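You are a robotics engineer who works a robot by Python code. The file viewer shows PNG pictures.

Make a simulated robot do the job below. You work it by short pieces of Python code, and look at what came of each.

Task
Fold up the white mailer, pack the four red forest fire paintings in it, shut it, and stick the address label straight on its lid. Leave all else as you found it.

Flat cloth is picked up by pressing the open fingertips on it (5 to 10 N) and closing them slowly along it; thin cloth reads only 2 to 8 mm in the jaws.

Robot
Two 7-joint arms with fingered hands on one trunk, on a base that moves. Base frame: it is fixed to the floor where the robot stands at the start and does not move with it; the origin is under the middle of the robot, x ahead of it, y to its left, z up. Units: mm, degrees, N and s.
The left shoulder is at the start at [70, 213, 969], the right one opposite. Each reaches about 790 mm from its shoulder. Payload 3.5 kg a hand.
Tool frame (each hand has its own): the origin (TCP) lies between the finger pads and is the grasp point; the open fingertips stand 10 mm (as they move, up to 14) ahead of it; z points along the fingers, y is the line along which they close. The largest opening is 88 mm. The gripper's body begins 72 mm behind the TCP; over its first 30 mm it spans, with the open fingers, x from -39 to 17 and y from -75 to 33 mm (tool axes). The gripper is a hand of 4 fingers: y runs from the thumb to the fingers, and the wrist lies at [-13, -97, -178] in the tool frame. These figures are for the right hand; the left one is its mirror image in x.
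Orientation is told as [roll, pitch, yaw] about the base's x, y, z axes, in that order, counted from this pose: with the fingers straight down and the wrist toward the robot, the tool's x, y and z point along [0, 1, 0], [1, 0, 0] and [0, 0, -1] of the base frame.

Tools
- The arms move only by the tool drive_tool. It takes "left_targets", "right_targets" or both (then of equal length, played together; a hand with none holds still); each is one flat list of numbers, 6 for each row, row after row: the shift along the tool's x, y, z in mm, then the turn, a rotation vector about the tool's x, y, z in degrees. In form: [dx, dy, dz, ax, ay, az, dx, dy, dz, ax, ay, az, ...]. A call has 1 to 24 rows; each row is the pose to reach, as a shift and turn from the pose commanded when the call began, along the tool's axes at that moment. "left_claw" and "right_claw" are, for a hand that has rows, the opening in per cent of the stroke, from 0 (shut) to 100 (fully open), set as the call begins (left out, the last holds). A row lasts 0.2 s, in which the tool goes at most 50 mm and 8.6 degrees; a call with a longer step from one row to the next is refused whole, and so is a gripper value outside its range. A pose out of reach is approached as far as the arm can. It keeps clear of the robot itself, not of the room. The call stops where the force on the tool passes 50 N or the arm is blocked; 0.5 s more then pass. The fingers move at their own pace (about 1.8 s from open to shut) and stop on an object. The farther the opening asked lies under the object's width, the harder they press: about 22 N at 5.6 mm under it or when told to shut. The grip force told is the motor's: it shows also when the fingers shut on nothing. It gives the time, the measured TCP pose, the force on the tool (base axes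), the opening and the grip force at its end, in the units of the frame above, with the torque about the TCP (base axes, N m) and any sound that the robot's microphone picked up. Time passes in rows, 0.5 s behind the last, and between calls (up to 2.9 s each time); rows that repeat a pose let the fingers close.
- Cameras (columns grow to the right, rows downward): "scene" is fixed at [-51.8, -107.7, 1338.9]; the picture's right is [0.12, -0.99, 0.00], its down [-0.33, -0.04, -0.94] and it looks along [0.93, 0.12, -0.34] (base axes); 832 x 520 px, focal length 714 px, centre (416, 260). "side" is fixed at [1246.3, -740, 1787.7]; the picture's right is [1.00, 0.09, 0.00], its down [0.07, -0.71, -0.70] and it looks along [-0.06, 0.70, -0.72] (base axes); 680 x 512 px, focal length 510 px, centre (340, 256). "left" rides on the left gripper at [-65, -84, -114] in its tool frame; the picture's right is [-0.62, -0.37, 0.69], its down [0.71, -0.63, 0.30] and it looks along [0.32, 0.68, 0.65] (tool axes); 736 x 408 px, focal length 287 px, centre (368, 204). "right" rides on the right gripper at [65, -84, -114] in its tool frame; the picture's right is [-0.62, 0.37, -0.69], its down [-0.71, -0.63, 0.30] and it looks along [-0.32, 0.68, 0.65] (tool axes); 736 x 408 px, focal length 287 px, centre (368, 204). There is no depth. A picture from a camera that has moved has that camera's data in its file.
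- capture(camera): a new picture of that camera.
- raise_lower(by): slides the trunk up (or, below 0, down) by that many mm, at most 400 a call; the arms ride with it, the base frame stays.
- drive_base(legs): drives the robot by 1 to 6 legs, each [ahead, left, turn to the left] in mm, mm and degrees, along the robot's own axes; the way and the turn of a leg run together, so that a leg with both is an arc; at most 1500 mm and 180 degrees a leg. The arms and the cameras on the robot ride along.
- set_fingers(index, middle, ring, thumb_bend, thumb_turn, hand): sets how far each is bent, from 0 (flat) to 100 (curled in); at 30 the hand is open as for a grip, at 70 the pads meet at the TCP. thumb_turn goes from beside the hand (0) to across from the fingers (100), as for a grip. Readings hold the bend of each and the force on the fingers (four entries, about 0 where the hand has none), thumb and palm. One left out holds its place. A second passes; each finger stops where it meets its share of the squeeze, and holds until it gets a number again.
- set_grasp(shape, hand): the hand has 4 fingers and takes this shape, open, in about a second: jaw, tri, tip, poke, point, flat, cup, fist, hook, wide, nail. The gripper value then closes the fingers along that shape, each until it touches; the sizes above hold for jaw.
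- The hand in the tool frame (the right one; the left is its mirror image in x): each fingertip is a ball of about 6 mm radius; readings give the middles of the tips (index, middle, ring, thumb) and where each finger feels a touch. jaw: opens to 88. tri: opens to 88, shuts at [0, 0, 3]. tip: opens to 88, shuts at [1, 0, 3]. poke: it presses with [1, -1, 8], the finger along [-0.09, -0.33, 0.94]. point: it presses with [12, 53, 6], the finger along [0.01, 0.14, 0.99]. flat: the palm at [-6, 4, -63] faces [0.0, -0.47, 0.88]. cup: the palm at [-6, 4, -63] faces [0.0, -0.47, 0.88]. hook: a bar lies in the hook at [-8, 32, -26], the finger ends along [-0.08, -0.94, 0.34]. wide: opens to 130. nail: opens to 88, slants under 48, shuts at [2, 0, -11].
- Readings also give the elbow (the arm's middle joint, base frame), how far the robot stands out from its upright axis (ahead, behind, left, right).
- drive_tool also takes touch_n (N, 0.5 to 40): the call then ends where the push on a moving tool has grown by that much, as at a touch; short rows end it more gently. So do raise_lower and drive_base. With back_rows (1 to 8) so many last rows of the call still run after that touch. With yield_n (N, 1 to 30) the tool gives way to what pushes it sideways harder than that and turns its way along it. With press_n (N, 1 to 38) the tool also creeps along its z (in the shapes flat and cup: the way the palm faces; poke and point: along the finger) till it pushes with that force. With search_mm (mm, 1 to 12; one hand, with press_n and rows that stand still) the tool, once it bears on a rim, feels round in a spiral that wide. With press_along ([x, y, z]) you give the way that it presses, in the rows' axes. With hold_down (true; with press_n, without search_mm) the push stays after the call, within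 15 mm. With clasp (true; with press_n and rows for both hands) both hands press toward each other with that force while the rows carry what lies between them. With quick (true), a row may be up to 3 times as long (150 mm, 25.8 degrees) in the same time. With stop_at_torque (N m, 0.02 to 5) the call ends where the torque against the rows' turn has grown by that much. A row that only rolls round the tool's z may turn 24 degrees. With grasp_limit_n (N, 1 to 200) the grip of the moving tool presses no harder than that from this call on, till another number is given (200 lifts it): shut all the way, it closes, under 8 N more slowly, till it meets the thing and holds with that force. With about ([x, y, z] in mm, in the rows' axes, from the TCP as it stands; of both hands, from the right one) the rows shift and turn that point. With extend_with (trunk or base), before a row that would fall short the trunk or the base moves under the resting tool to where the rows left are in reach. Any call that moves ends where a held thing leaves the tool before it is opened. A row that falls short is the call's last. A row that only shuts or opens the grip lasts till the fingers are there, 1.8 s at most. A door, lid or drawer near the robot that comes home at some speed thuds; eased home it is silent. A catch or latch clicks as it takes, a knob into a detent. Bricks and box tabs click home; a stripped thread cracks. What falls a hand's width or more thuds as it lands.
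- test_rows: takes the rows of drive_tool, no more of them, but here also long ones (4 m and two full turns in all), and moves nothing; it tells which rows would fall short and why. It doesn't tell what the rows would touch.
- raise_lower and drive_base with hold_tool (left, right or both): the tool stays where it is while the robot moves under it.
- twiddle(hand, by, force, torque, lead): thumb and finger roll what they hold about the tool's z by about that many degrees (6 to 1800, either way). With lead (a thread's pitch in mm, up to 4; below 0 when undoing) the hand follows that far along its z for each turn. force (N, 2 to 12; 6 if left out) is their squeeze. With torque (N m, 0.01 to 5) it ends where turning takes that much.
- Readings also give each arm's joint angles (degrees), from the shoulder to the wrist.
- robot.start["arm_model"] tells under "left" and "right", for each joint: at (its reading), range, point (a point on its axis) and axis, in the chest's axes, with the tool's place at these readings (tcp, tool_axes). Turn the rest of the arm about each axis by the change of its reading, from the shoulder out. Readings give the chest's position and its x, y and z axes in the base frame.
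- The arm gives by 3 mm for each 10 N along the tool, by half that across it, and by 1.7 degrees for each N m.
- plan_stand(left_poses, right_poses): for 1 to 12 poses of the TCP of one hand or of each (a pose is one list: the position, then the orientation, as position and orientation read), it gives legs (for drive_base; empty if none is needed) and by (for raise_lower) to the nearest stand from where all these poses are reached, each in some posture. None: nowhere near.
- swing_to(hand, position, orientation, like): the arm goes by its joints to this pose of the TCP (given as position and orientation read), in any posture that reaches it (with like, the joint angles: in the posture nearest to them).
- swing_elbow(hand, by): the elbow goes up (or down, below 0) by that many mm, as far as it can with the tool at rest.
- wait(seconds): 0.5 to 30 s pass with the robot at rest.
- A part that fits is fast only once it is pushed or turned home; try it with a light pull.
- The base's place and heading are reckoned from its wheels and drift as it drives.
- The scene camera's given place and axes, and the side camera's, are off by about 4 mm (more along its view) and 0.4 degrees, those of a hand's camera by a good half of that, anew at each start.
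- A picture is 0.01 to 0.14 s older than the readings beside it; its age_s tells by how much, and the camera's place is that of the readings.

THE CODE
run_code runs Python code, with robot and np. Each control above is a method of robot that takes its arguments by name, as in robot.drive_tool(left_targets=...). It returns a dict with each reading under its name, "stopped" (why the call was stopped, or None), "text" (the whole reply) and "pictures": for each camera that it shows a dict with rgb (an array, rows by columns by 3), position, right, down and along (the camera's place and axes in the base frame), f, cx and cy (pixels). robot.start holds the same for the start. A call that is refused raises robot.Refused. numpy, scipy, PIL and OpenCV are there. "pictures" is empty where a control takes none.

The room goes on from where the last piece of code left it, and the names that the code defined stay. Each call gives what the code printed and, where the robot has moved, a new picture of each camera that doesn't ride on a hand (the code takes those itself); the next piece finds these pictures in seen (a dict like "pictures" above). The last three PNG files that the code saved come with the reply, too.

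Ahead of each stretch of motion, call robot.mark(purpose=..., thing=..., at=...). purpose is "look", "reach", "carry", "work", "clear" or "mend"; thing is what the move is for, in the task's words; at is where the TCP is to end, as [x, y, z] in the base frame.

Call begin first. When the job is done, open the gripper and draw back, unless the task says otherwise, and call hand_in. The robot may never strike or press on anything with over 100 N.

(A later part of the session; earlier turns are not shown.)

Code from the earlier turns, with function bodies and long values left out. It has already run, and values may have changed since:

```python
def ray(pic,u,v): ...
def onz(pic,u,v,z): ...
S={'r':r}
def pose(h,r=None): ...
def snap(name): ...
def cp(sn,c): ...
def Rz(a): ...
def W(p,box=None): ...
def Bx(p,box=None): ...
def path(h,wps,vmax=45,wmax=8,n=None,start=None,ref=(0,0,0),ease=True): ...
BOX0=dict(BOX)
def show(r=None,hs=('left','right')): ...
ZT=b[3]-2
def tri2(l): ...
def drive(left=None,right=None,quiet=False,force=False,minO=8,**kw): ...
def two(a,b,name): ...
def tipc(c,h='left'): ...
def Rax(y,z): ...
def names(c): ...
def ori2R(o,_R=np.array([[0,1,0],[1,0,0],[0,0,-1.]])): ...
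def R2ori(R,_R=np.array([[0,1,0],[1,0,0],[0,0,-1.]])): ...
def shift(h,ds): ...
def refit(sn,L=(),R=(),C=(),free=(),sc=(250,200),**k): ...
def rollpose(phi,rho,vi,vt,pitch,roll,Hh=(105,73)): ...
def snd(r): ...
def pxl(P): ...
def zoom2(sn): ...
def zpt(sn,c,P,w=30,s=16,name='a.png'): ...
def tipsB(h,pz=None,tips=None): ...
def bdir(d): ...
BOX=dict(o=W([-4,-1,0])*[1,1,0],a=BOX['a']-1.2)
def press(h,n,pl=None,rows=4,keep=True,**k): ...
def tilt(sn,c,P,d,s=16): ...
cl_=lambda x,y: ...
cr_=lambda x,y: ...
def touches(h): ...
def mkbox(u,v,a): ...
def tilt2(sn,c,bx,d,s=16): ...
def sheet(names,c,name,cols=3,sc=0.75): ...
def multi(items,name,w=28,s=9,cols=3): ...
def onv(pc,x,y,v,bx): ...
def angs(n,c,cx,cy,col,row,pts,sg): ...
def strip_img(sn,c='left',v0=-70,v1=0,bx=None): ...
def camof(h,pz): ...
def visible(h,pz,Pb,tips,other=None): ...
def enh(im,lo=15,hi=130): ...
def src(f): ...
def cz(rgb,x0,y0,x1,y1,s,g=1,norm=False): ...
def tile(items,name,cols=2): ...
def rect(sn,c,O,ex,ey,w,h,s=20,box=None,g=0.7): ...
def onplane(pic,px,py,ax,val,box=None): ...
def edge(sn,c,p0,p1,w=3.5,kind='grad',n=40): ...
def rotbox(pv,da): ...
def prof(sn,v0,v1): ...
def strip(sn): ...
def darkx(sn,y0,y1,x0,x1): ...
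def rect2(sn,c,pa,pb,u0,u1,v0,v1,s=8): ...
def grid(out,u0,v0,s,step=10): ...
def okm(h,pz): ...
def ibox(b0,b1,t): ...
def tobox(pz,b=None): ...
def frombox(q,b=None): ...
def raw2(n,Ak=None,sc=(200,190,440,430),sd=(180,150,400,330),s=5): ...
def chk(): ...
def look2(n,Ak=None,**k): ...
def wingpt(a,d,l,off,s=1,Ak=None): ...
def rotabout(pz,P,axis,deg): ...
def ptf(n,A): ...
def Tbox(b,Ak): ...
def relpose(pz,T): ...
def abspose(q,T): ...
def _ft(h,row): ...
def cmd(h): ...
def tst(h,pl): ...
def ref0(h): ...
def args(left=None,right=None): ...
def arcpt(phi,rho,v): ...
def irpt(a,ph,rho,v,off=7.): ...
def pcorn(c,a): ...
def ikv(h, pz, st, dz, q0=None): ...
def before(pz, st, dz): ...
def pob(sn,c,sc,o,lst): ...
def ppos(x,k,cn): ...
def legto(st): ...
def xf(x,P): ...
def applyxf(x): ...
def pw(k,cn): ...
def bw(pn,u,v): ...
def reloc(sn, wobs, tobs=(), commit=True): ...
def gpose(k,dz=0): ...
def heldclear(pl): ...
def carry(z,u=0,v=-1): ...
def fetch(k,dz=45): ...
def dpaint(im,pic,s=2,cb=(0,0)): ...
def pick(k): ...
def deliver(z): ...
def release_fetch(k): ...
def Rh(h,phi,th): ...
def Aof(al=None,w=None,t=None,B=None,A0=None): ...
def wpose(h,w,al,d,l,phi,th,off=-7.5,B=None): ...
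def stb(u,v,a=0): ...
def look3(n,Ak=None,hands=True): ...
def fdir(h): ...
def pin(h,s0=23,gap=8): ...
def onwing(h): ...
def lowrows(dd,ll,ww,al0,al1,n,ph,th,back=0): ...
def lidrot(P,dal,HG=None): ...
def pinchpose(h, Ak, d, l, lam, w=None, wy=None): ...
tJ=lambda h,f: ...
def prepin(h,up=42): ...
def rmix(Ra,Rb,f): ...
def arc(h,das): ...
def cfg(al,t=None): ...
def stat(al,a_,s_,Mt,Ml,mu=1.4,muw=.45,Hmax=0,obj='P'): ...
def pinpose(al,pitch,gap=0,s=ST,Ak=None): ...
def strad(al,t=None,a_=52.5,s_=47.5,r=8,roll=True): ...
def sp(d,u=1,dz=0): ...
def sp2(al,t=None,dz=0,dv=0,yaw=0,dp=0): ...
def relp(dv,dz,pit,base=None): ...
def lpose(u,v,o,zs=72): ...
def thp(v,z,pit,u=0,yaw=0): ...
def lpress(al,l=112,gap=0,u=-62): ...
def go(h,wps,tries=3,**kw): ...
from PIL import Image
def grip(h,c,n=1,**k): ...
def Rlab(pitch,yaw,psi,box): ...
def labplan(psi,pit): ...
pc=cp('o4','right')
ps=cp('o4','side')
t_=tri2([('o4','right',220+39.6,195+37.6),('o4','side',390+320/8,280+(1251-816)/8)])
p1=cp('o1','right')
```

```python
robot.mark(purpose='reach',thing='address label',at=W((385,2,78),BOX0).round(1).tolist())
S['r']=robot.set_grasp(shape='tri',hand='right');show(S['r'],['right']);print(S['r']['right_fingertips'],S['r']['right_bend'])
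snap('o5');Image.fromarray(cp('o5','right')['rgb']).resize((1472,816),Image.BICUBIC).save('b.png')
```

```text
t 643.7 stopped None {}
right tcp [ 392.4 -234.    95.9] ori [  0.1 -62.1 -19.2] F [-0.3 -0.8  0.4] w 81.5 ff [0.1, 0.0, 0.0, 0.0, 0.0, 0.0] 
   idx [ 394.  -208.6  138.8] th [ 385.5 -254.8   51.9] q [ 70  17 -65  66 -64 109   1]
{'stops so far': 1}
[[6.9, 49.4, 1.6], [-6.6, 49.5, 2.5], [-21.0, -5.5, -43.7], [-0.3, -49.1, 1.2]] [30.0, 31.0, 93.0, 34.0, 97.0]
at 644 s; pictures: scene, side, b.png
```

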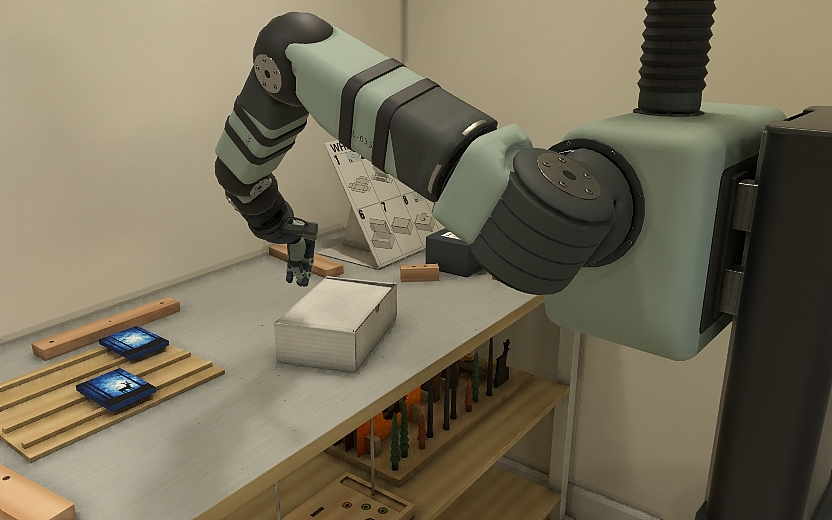

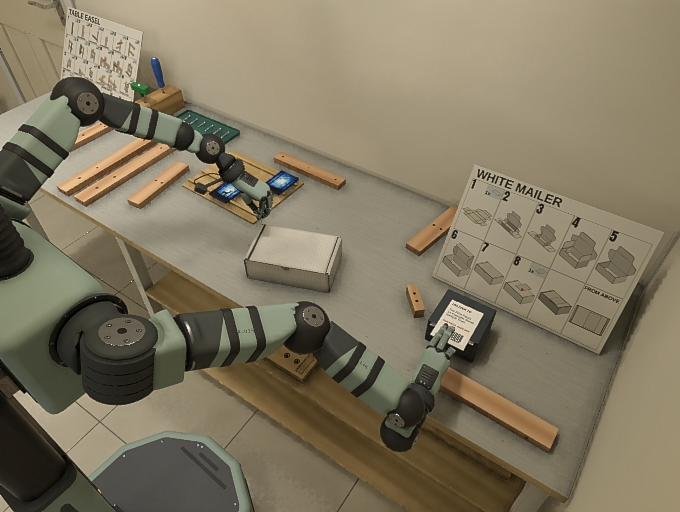

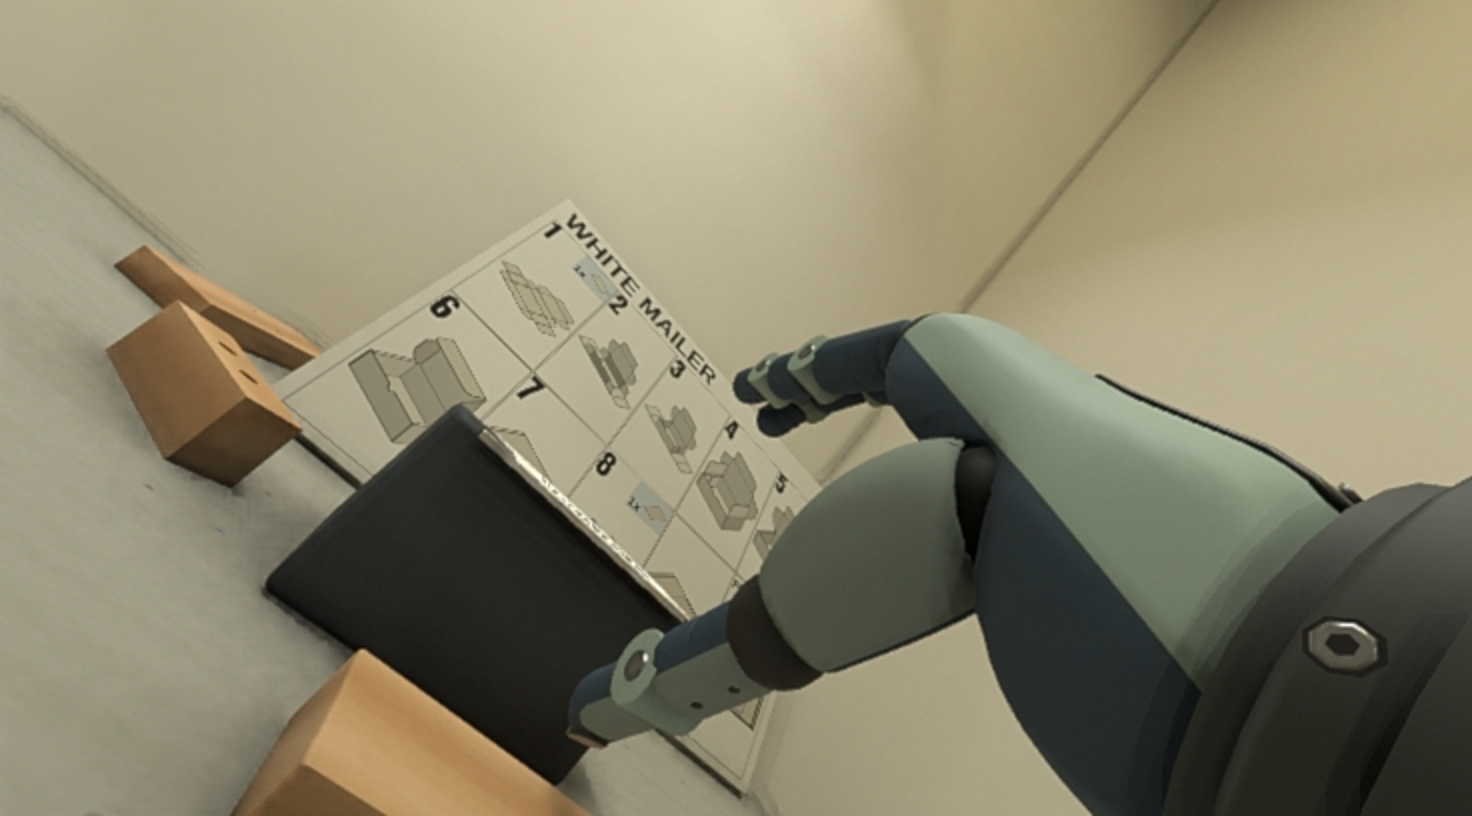

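```python
Rg=Rlab(-66,-2.2,0,BOX0);PC=np.array([0,0,3.])
cg=np.array([385.3,4.5,76.3])
gL=(W(cg,BOX0)-Rg@PC,Rg)
w=[(W(cg+[-.7,-20,3],BOX0)-Rg@PC,Rg),gL]
pl=path('right',w,start=ref0('right'),n=7)
print([Bx(p,BOX0).round().tolist() for p,R in pl])
robot.mark(purpose='reach',thing='address label',at=gL[0].round(1).tolist())
r=drive(right=pl,right_claw=30,minO=-30)
print(Bx(pose('right')[0]+pose('right')[1]@PC,BOX0),r['right_fingertips'])
snap('o6');two(Image.fromarray(cp('o6','right')['rgb']).resize((1472,816),Image.BICUBIC),cz(cp('o6','side')['rgb'],410,280,510,380,8),'b.png')
```

```text
[[384.0, -41.0, 93.0], [384.0, -34.0, 88.0], [384.0, -27.0, 84.0], [384.0, -19.0, 81.0], [385.0, -11.0, 79.0], [385.0, -3.0, 78.0], [385.0, 2.0, 78.0]]
t 648.4 stopped None {}
right tcp [ 405.9 -188.5   78.9] ori [  0.2 -65.8 -18.8] F [-0.2 -0.5 -0.2] w 27.1 ff [0.1, 0.0, 0.0, 0.0, 0.0, 0.1] 
   idx [ 403.5 -176.8   94.6] th [ 404.4 -193.5   58.9] q [ 72  26 -45  48 -51  92   0]
{"right joints allow a turn about the tool's z of": [330.0, -200.0], 'stops so far': 1}
[384.1   5.3  77.6] [[6.1, 18.6, 3.0], [-7.0, 19.2, 3.1], [-20.9, -6.8, -45.9], [-0.2, -20.3, 3.4]]
at 648 s; pictures: scene, side, b.png
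```

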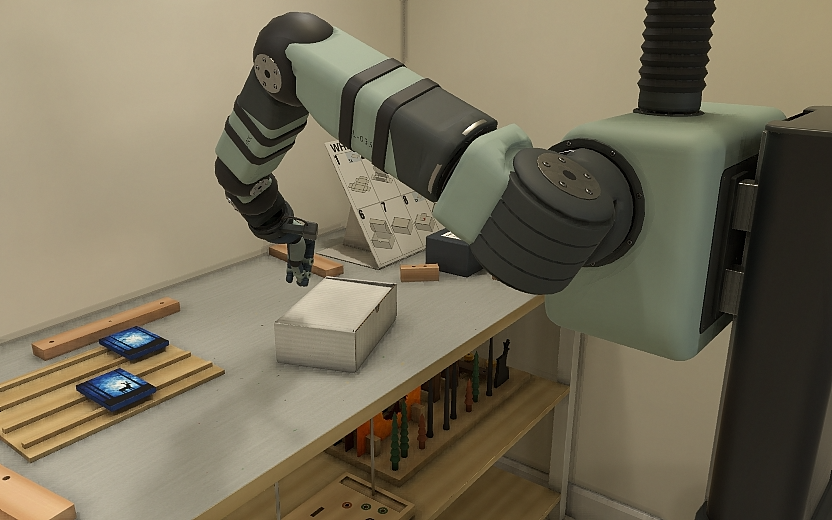

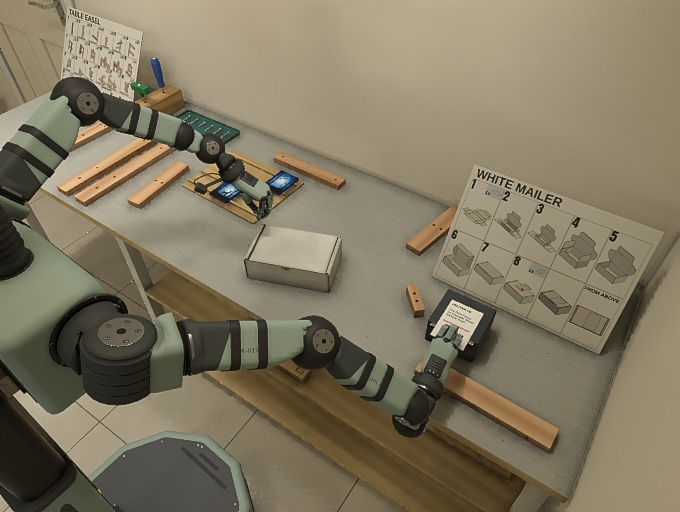

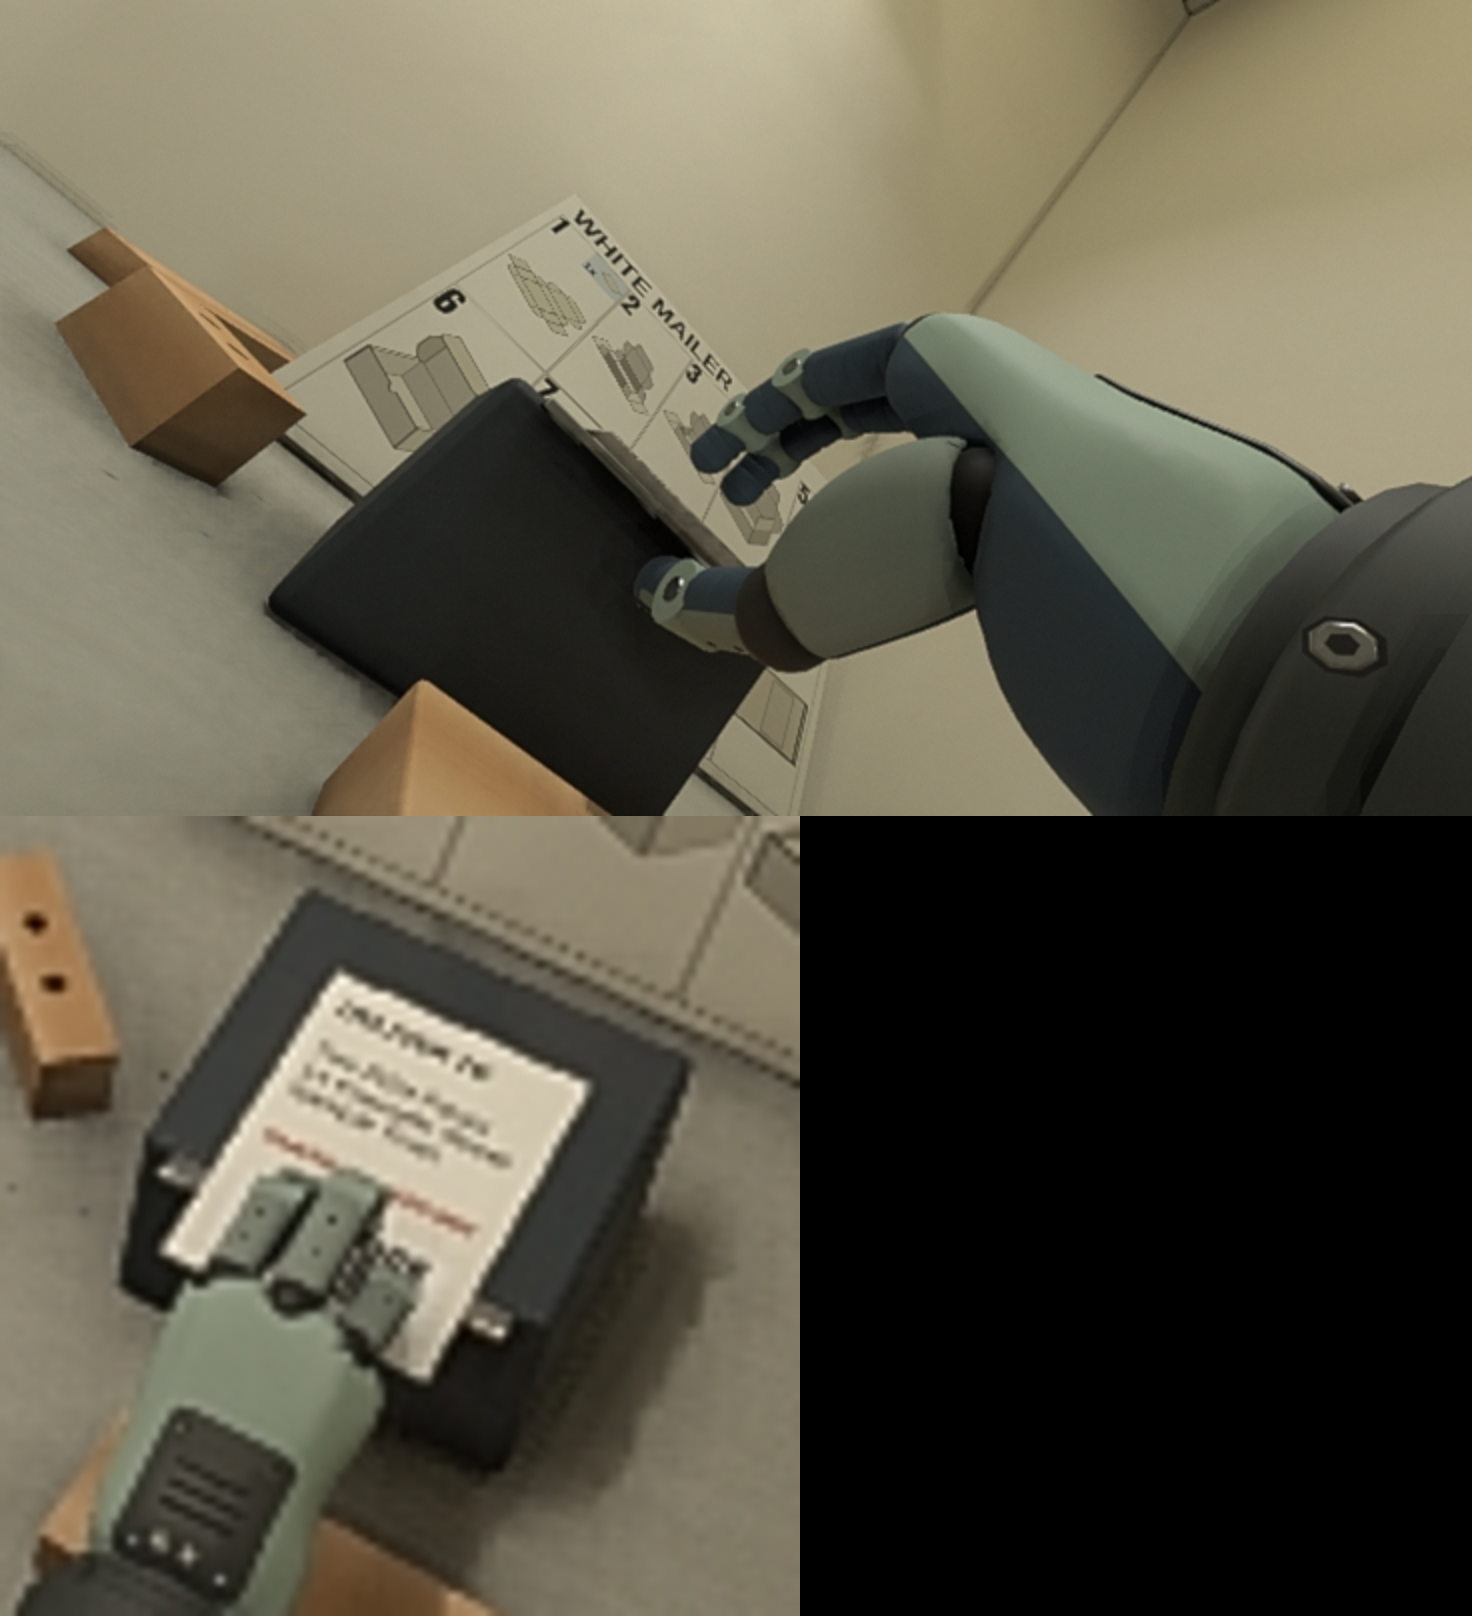

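```python
t_=tri2([('o6','right',294.5,215.5),('o4','side',390+320/8,280+(1251-816)/8)]);print(Bx(t_[0],BOX0),t_[1])
robot.mark(purpose='reach',thing='address label',at=pose('right')[0].round(1).tolist())
r=grip('right',0,n=3,grasp_limit_n=7)
print(Bx(pose('right')[0]+pose('right')[1]@PC,BOX0))
snap('o7');two(cz(cp('o7','right')['rgb'],230,140,480,340,5),cz(cp('o7','side')['rgb'],410,280,510,380,8),'b.png')
```

```text
[344.3  -4.8  71.7] [np.float64(0.42646261084271664), np.float64(0.4264626108426026)]
t 650.7 stopped None {}
right tcp [ 405.6 -188.4   78.9] ori [  0.2 -65.8 -18.6] F [0.4 0.2 1. ] w 0.0 ff [3.0, 3.9, 0.0, 0.0, 4.7, 0.0] 
   idx [ 399.5 -181.2   82. ] th [ 405.9 -187.6   74.2] q [ 72  26 -45  48 -51  93   0]
{'left_mean force': [-0.06, -0.07, 0.0], 'right_mean force': [0.21, 0.18, 0.61], 'right_touch': [[8.0, 0.5, 4.4], [-8.1, 1.9, 4.5], None, [0.1, -1.6, -0.3]], "right joints allow a turn about the tool's z of": [330.0, -200.0], 'stops so far': 1}
[[8.1, 4.9, 3.2], [-8.1, 5.2, 2.7], [-21.2, -5.4, -51.5], [0.0, -3.9, 2.7]] 7.4
[383.7   5.4  77.6]
at 651 s; pictures: scene, side, b.png
```

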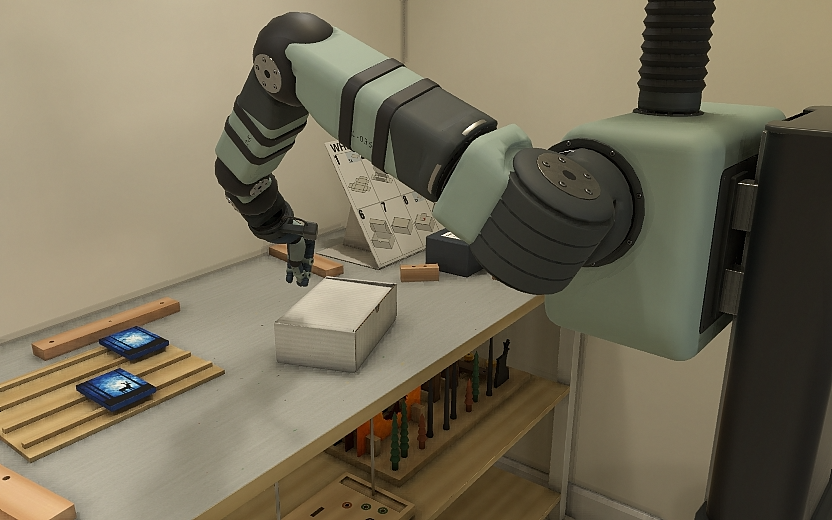

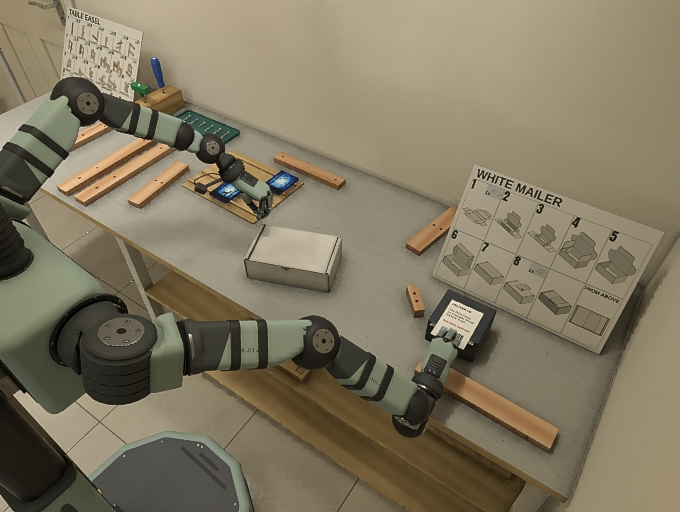

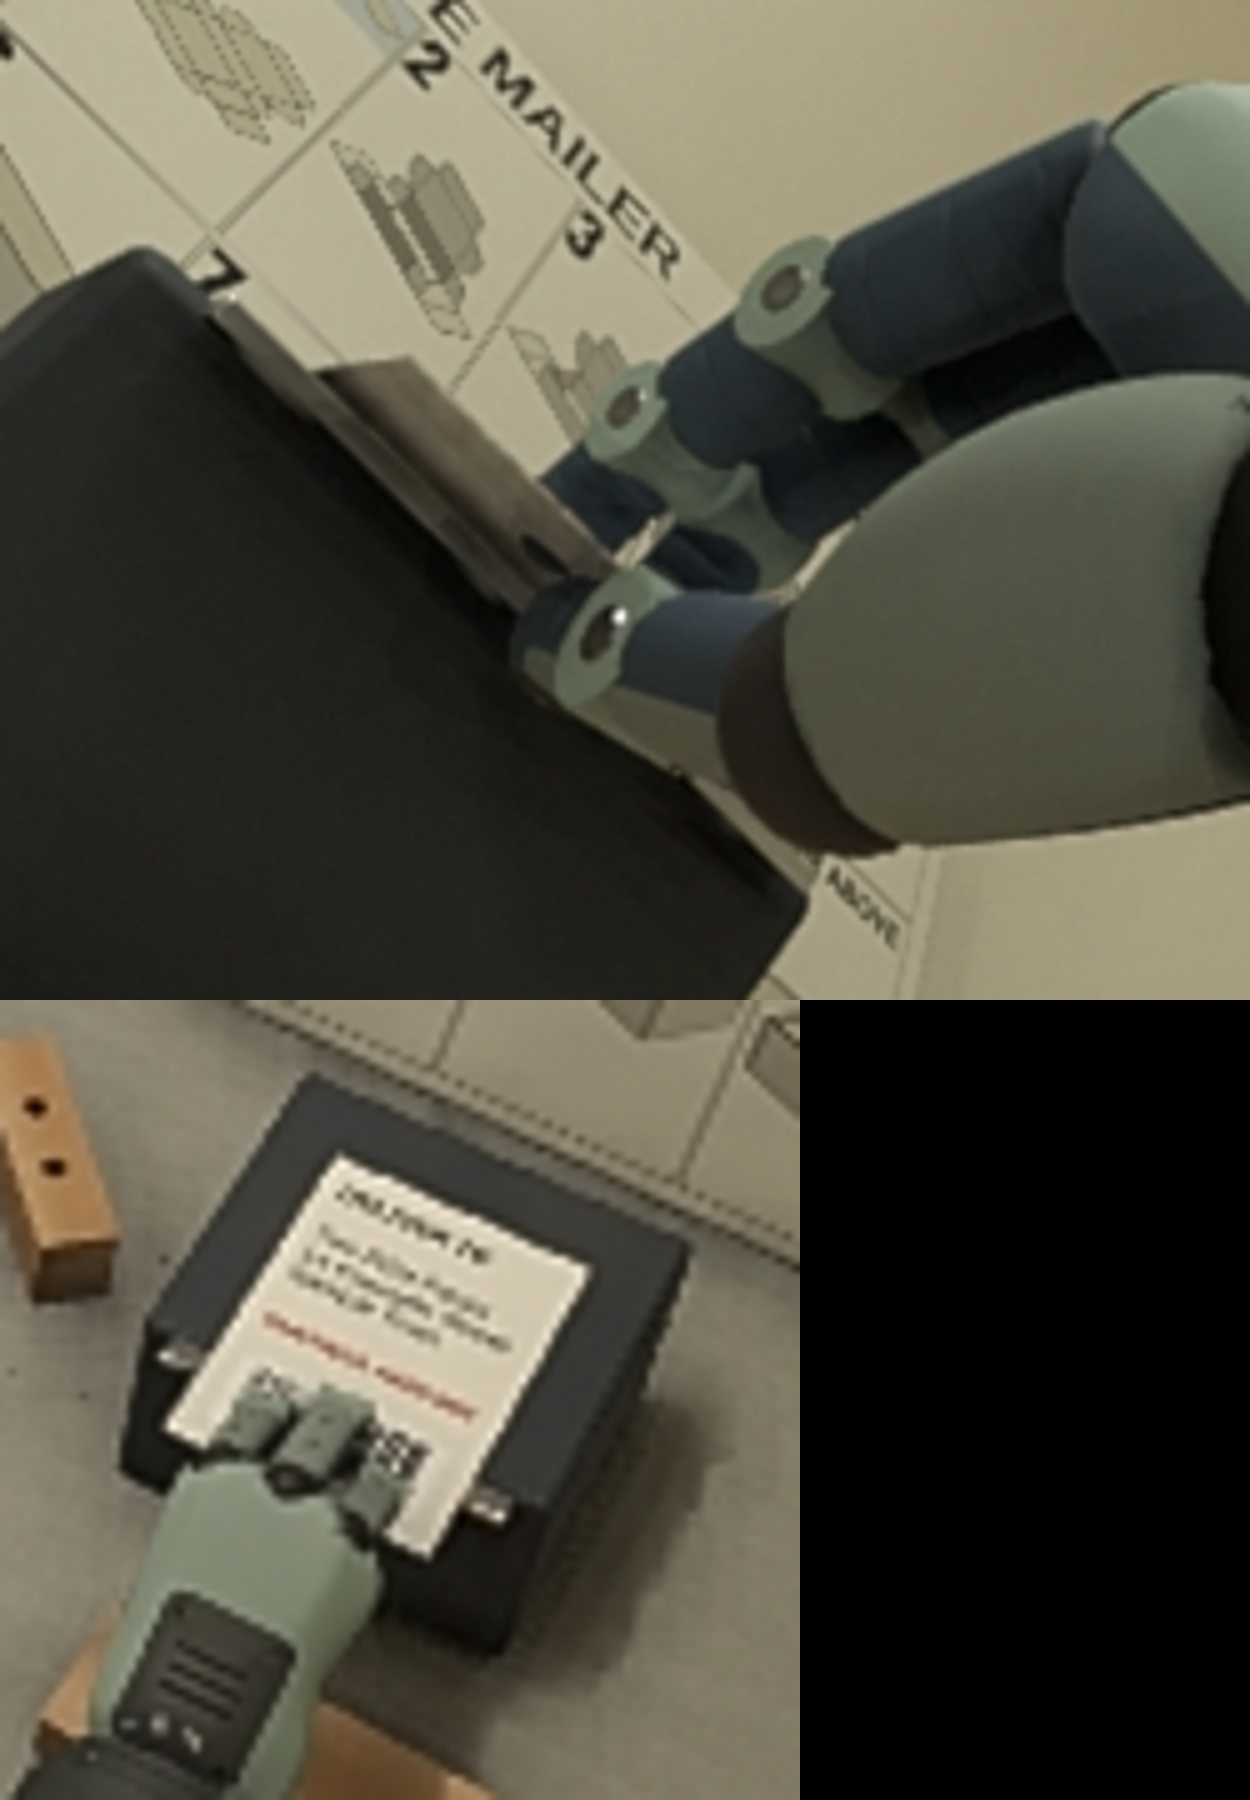

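```python
def Lp(c,pit,yaw=-2.2,box=BOX0):
    R=Rlab(pit,yaw,0,box);return (W(c,box)-R@PC,R)
w=[Lp((385.4,7,91),-64),Lp((385.6,11,108),-62)]
pl=path('right',w,start=ref0('right'),n=6)
robot.mark(purpose='work',thing='address label',at=pl[-1][0].round(1).tolist())
r=drive(right=pl,minO=-30,touch_n=3.5)
print(Bx(pose('right')[0]+pose('right')[1]@PC,BOX0),r['right_fingertips'])
snap('o8');two(cz(cp('o8','right')['rgb'],200,120,480,340,5),cz(cp('o8','side')['rgb'],410,280,510,380,8),'b.png')
```

```text
t 652.6 stopped None {}
right tcp [ 409.3 -182.4  107.9] ori [ -0.4 -62.  -18.8] F [-0.  -0.8  0.5] w 0.0 ff [2.7, 2.9, 0.0, 0.1, 5.7, 0.0] 
   idx [ 402.9 -175.6  109.7] th [ 409.5 -181.8  103.1] q [ 78  22 -54  57 -58  92  -1]
{'right_touch': [[8.8, -0.8, 2.8], [-7.9, -0.3, 3.0], None, [0.3, -0.4, 1.8]], "right joints allow a turn about the tool's z of": [320.0, -200.0], 'stops so far': 1}
[385.6  12.1 106.5] [[8.2, 3.6, 2.9], [-7.4, 4.5, 3.2], [-21.5, -4.3, -54.7], [0.0, -3.9, 2.7]]
at 653 s; pictures: scene, side, b.png
```

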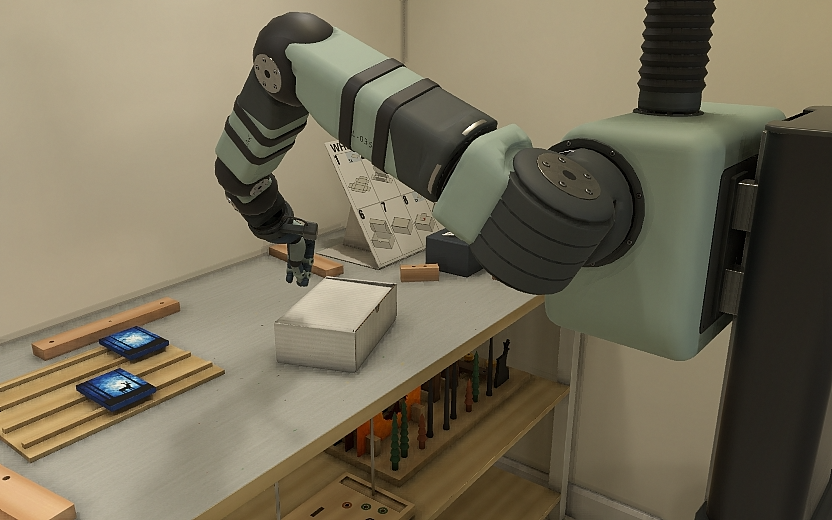

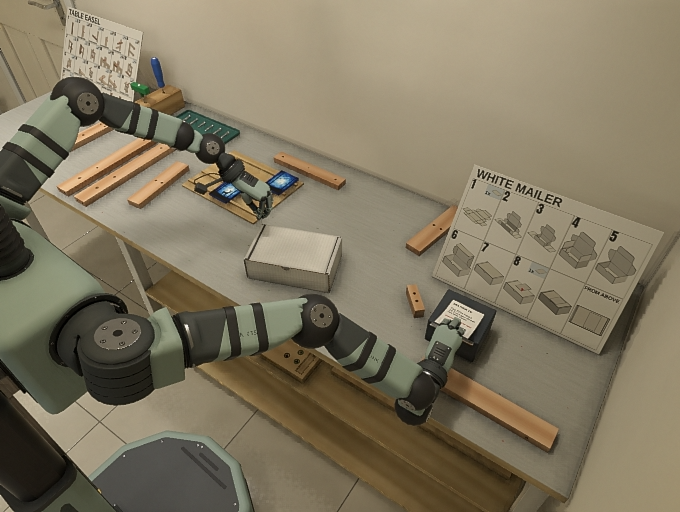

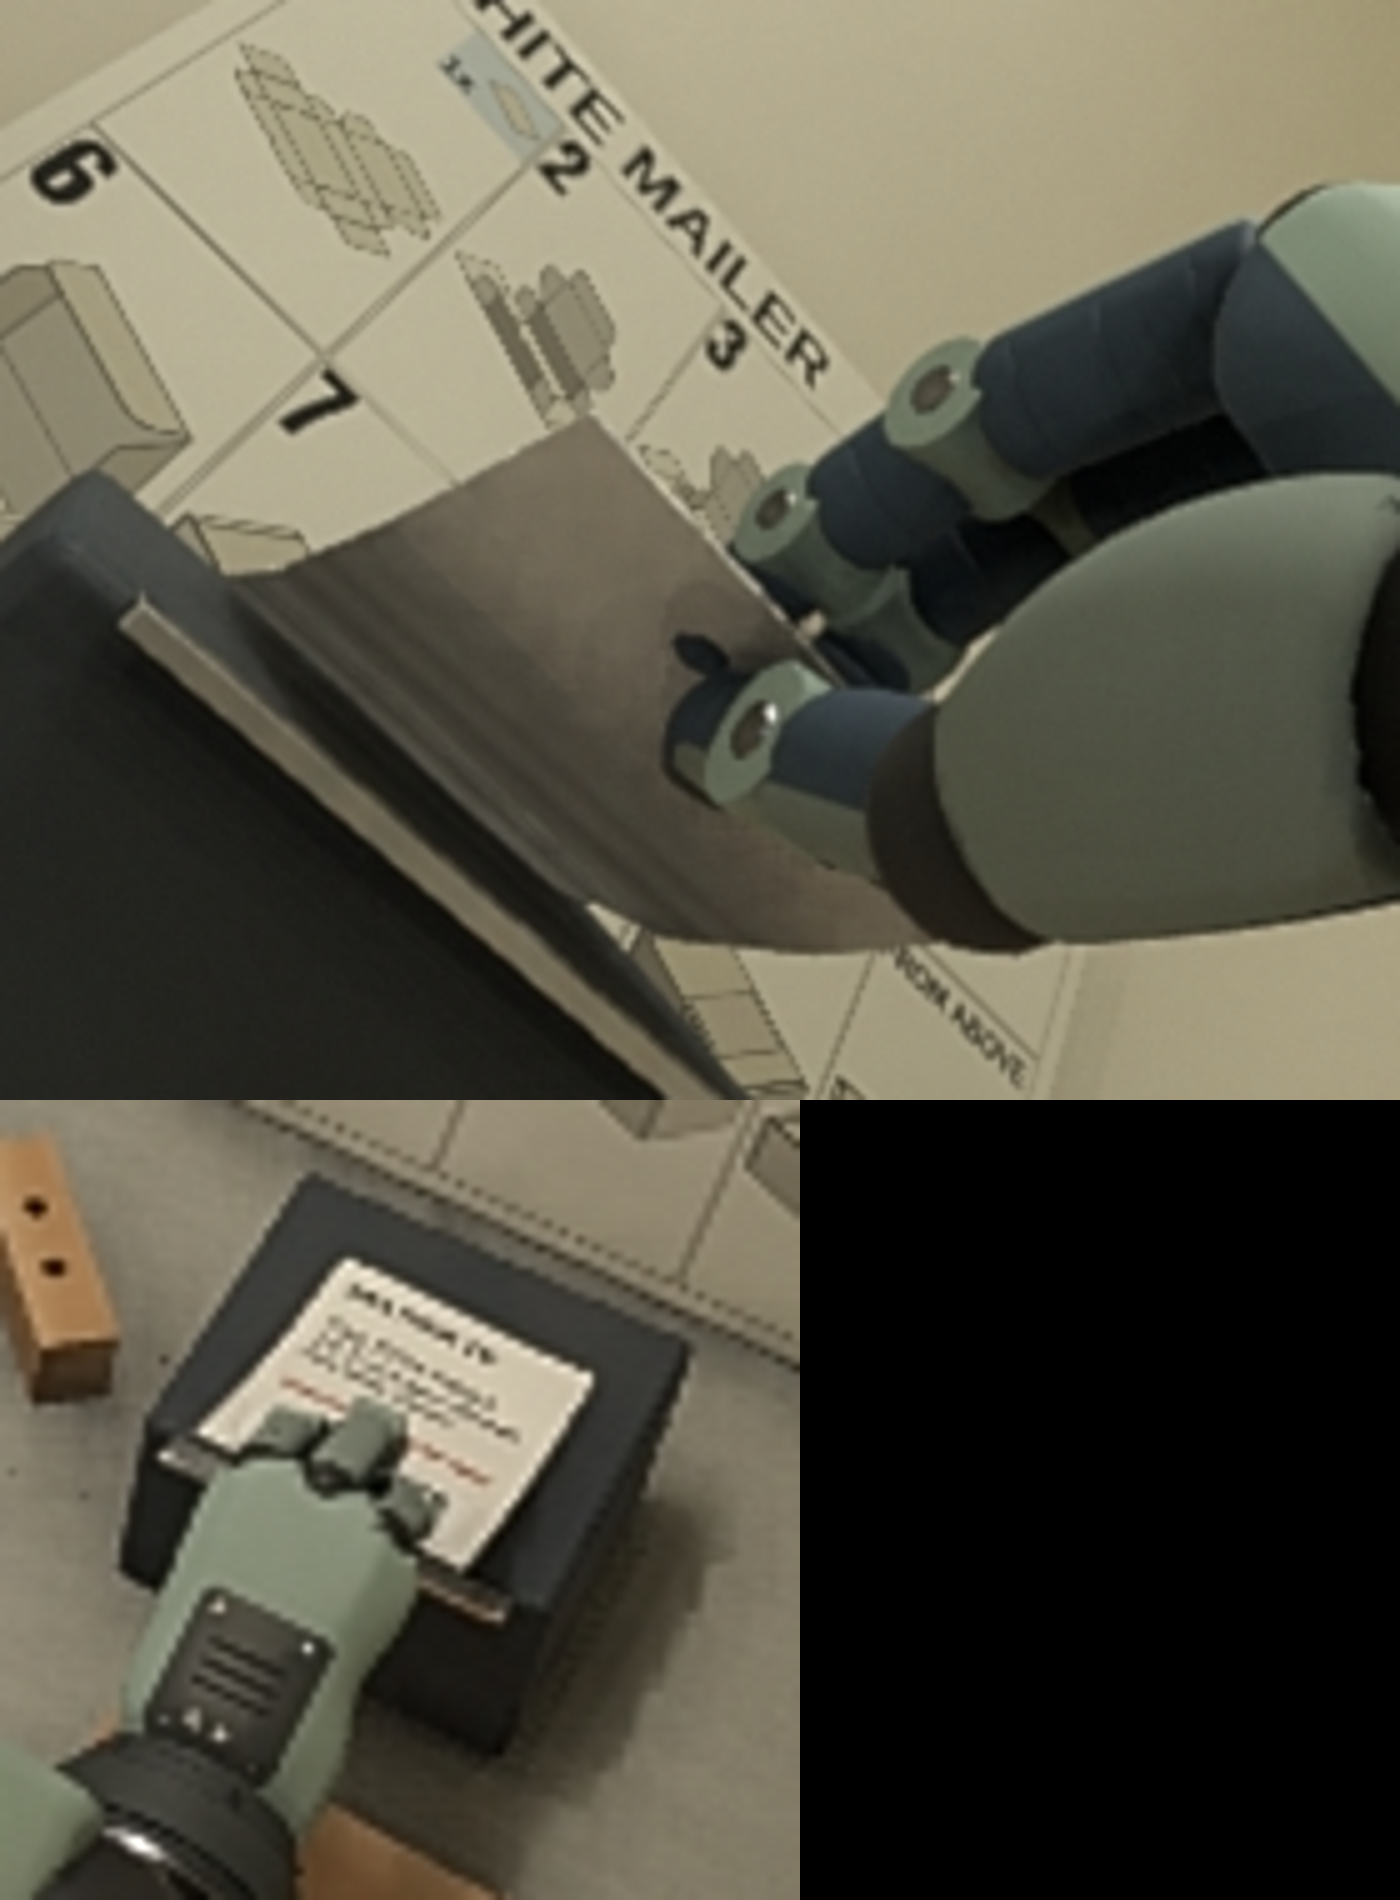

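```python
w=[Lp((385.8,15,130),-62),Lp((385.5,12,160),-66)]
pl=path('right',w,start=ref0('right'),n=6)
robot.mark(purpose='work',thing='address label',at=pl[-1][0].round(1).tolist())
r=drive(right=pl,minO=-30)
print(Bx(pose('right')[0]+pose('right')[1]@PC,BOX0),r['right_fingertips'])
snap('o9');tile([cz(cp('o9','right')['rgb'],170,100,480,360,3),cz(cp('o9','side')['rgb'],410,270,510,370,8),cz(cp('o9','left')['rgb'],280,0,420,100,6),cz(cp('o9','scene')['rgb'],400,180,500,280,8)],'b.png')
```

```text
t 654.2 stopped None {}
right tcp [ 409.1 -183.6  162.8] ori [  0.5 -66.1 -19.1] F [-0.3 -0.1  0.1] w 0.0 ff [2.8, 2.8, 0.0, 0.0, 5.6, 0.0] 
   idx [ 402.7 -177.1  164.9] th [ 409.4 -182.8  158.1] q [ 82  18 -62  63 -64 100   0]
{'right_touch': [[8.0, 0.0, 3.5], [-8.2, 0.3, 3.6], None, [0.0, 0.3, 1.6]], "right joints allow a turn about the tool's z of": [300.0, -210.0], 'stops so far': 1}
[385.8  11.  161.5] [[8.2, 3.6, 2.9], [-7.4, 4.5, 3.2], [-21.5, -4.3, -54.7], [0.0, -3.9, 2.7]]
at 654 s; pictures: scene, side, b.png
```

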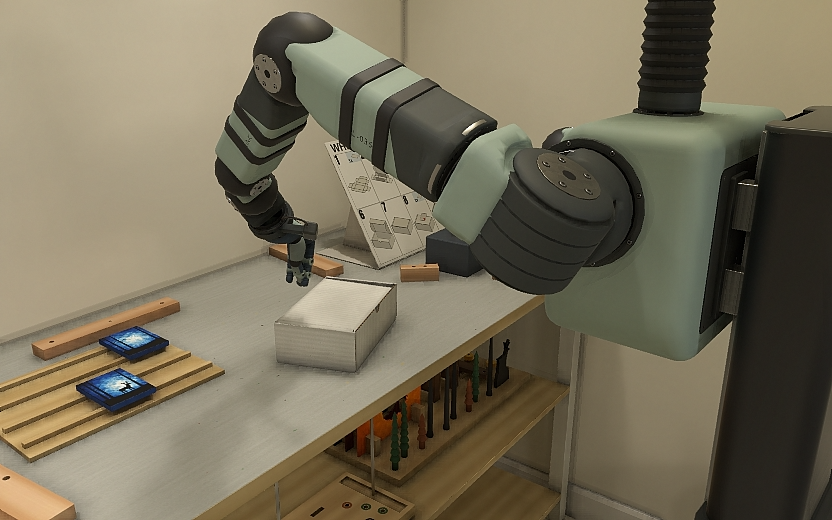

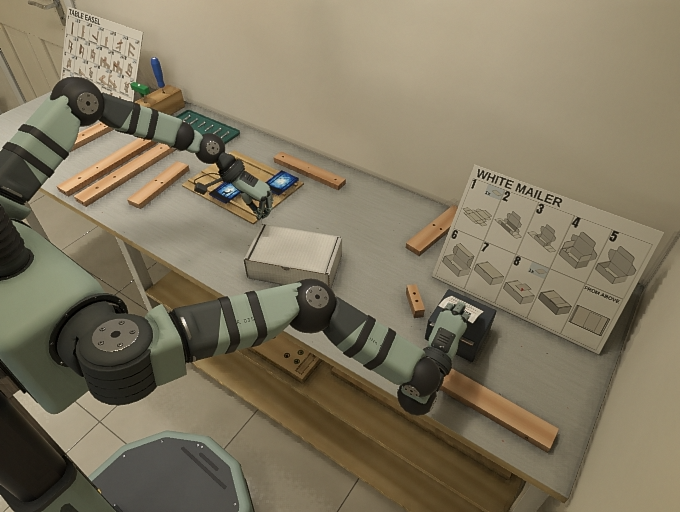

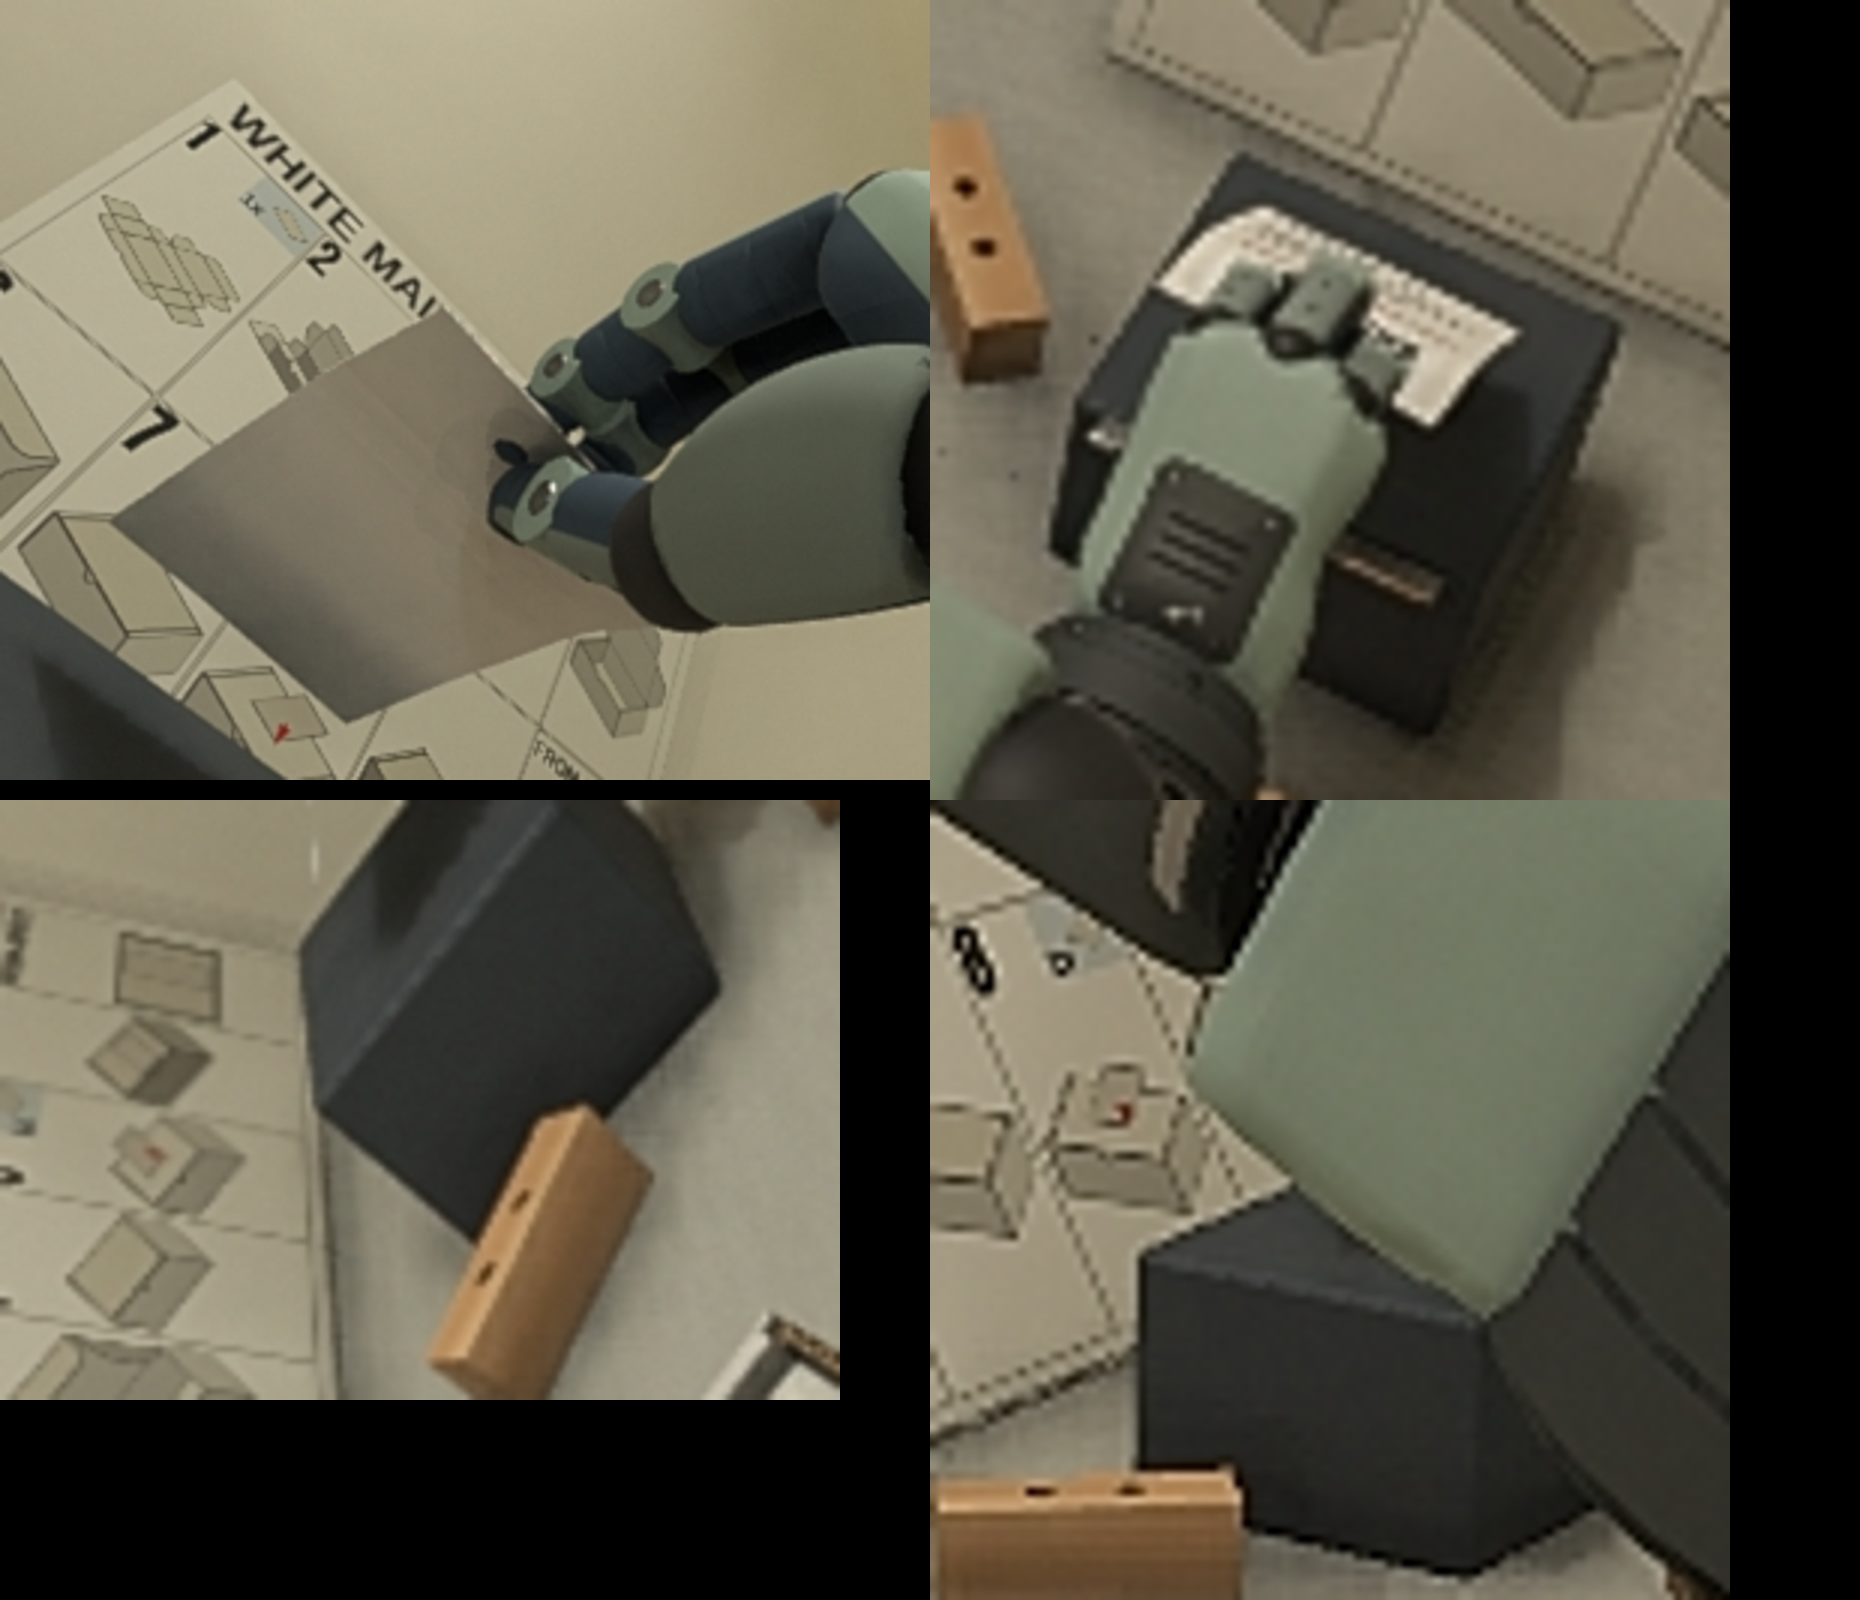

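```python
obsL={'nl':((316.7,203.3),(437.9,305.75)),'fl':((207,273.7),(452.25,295.75)),'fr':((285.3,341),(484,311.1))}
p_,R_=pose('right');LT={}
for k,(a_,b_) in obsL.items():
    t_=tri2([('o9','right',*a_),('o9','side',*b_)]);LT[k]=R_.T@(t_[0]-p_);print(k,Bx(t_[0],BOX0).round(1),np.round(t_[1],1),LT[k].round(1))
print(np.linalg.norm(LT['fl']-LT['fr']),np.linalg.norm(LT['fl']-LT['nl']))
print(Bx(onz(cp('o9','side'),472.5,323.6,ZT+166),BOX0))
```

```text
nl [347.7   0.1 166.7] [0.6 0.6] [ 37.6  -0.3 -10.2]
fl [351.6  94.3 103.6] [0.5 0.5] [ 36.9 -19.9 101.5]
fr [427.4  90.7 100.9] [0.5 0.5] [-38.9 -22.4 101.7]
75.88260201890843 113.42160723531848
[424.1  -6.2 166. ]
at 654 s; pictures: none, as the robot has not moved
```

```python
im=rect('o9','left',(-125,90,69),(1,0,0),(0,-1,0),250,180,s=5)
im2=rect('o7','side',(-125,90,69),(1,0,0),(0,-1,0),250,180,s=5)
from PIL import ImageDraw
def grid(im):
    d=ImageDraw.Draw(im)
    for u in(-97,-38,0,38,97): d.line([((u+125)*5,0),((u+125)*5,900)],fill=(255,0,0))
    for v in(67,59,-55,-63): d.line([(0,(90-v)*5),(1250,(90-v)*5)],fill=(255,0,0))
    return im
two(grid(im),grid(im2),'b.png')
for pit in (-66,-72,-76):
    w=[Lp((250,-5,168),-67,2),Lp((60,10,166),-68,11),Lp((1,-24,150),pit,0,BOX),Lp((1,-41,90),pit,0,BOX),Lp((1,-75,92),pit,0,BOX)]
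    print(pit,robot.test_rows(**args(None,w))['text'][:300])
```

```text
-66 every row is in reach
right fingertips at the last pose, as now bent (base frame): [[1044.0, 72.0, 893.0], [1060.0, 69.0, 893.0], [1061.0, 11.0, 910.0], [1051.0, 66.0, 885.0]]
-72 right hand would fall short: row 5 (row 5: joint 2, 6 at its end (1 is at the shoulder); short by 19.0 mm and 0.0 degrees; another posture of the arm reaches the last pose; with extend_with the robot looks for a place from which the rows are in reach)
right fingertips at the last pose, as now bent (
-76 right hand would fall short: row 5 (row 5: joint 6 at its end (1 is at the shoulder); short by 35.0 mm and 0.0 degrees; another posture of the arm reaches the last pose; with extend_with the robot looks for a place from which the rows are in reach)
right fingertips at the last pose, as now bent (bas
at 654 s; pictures: scene, side, b.png
```

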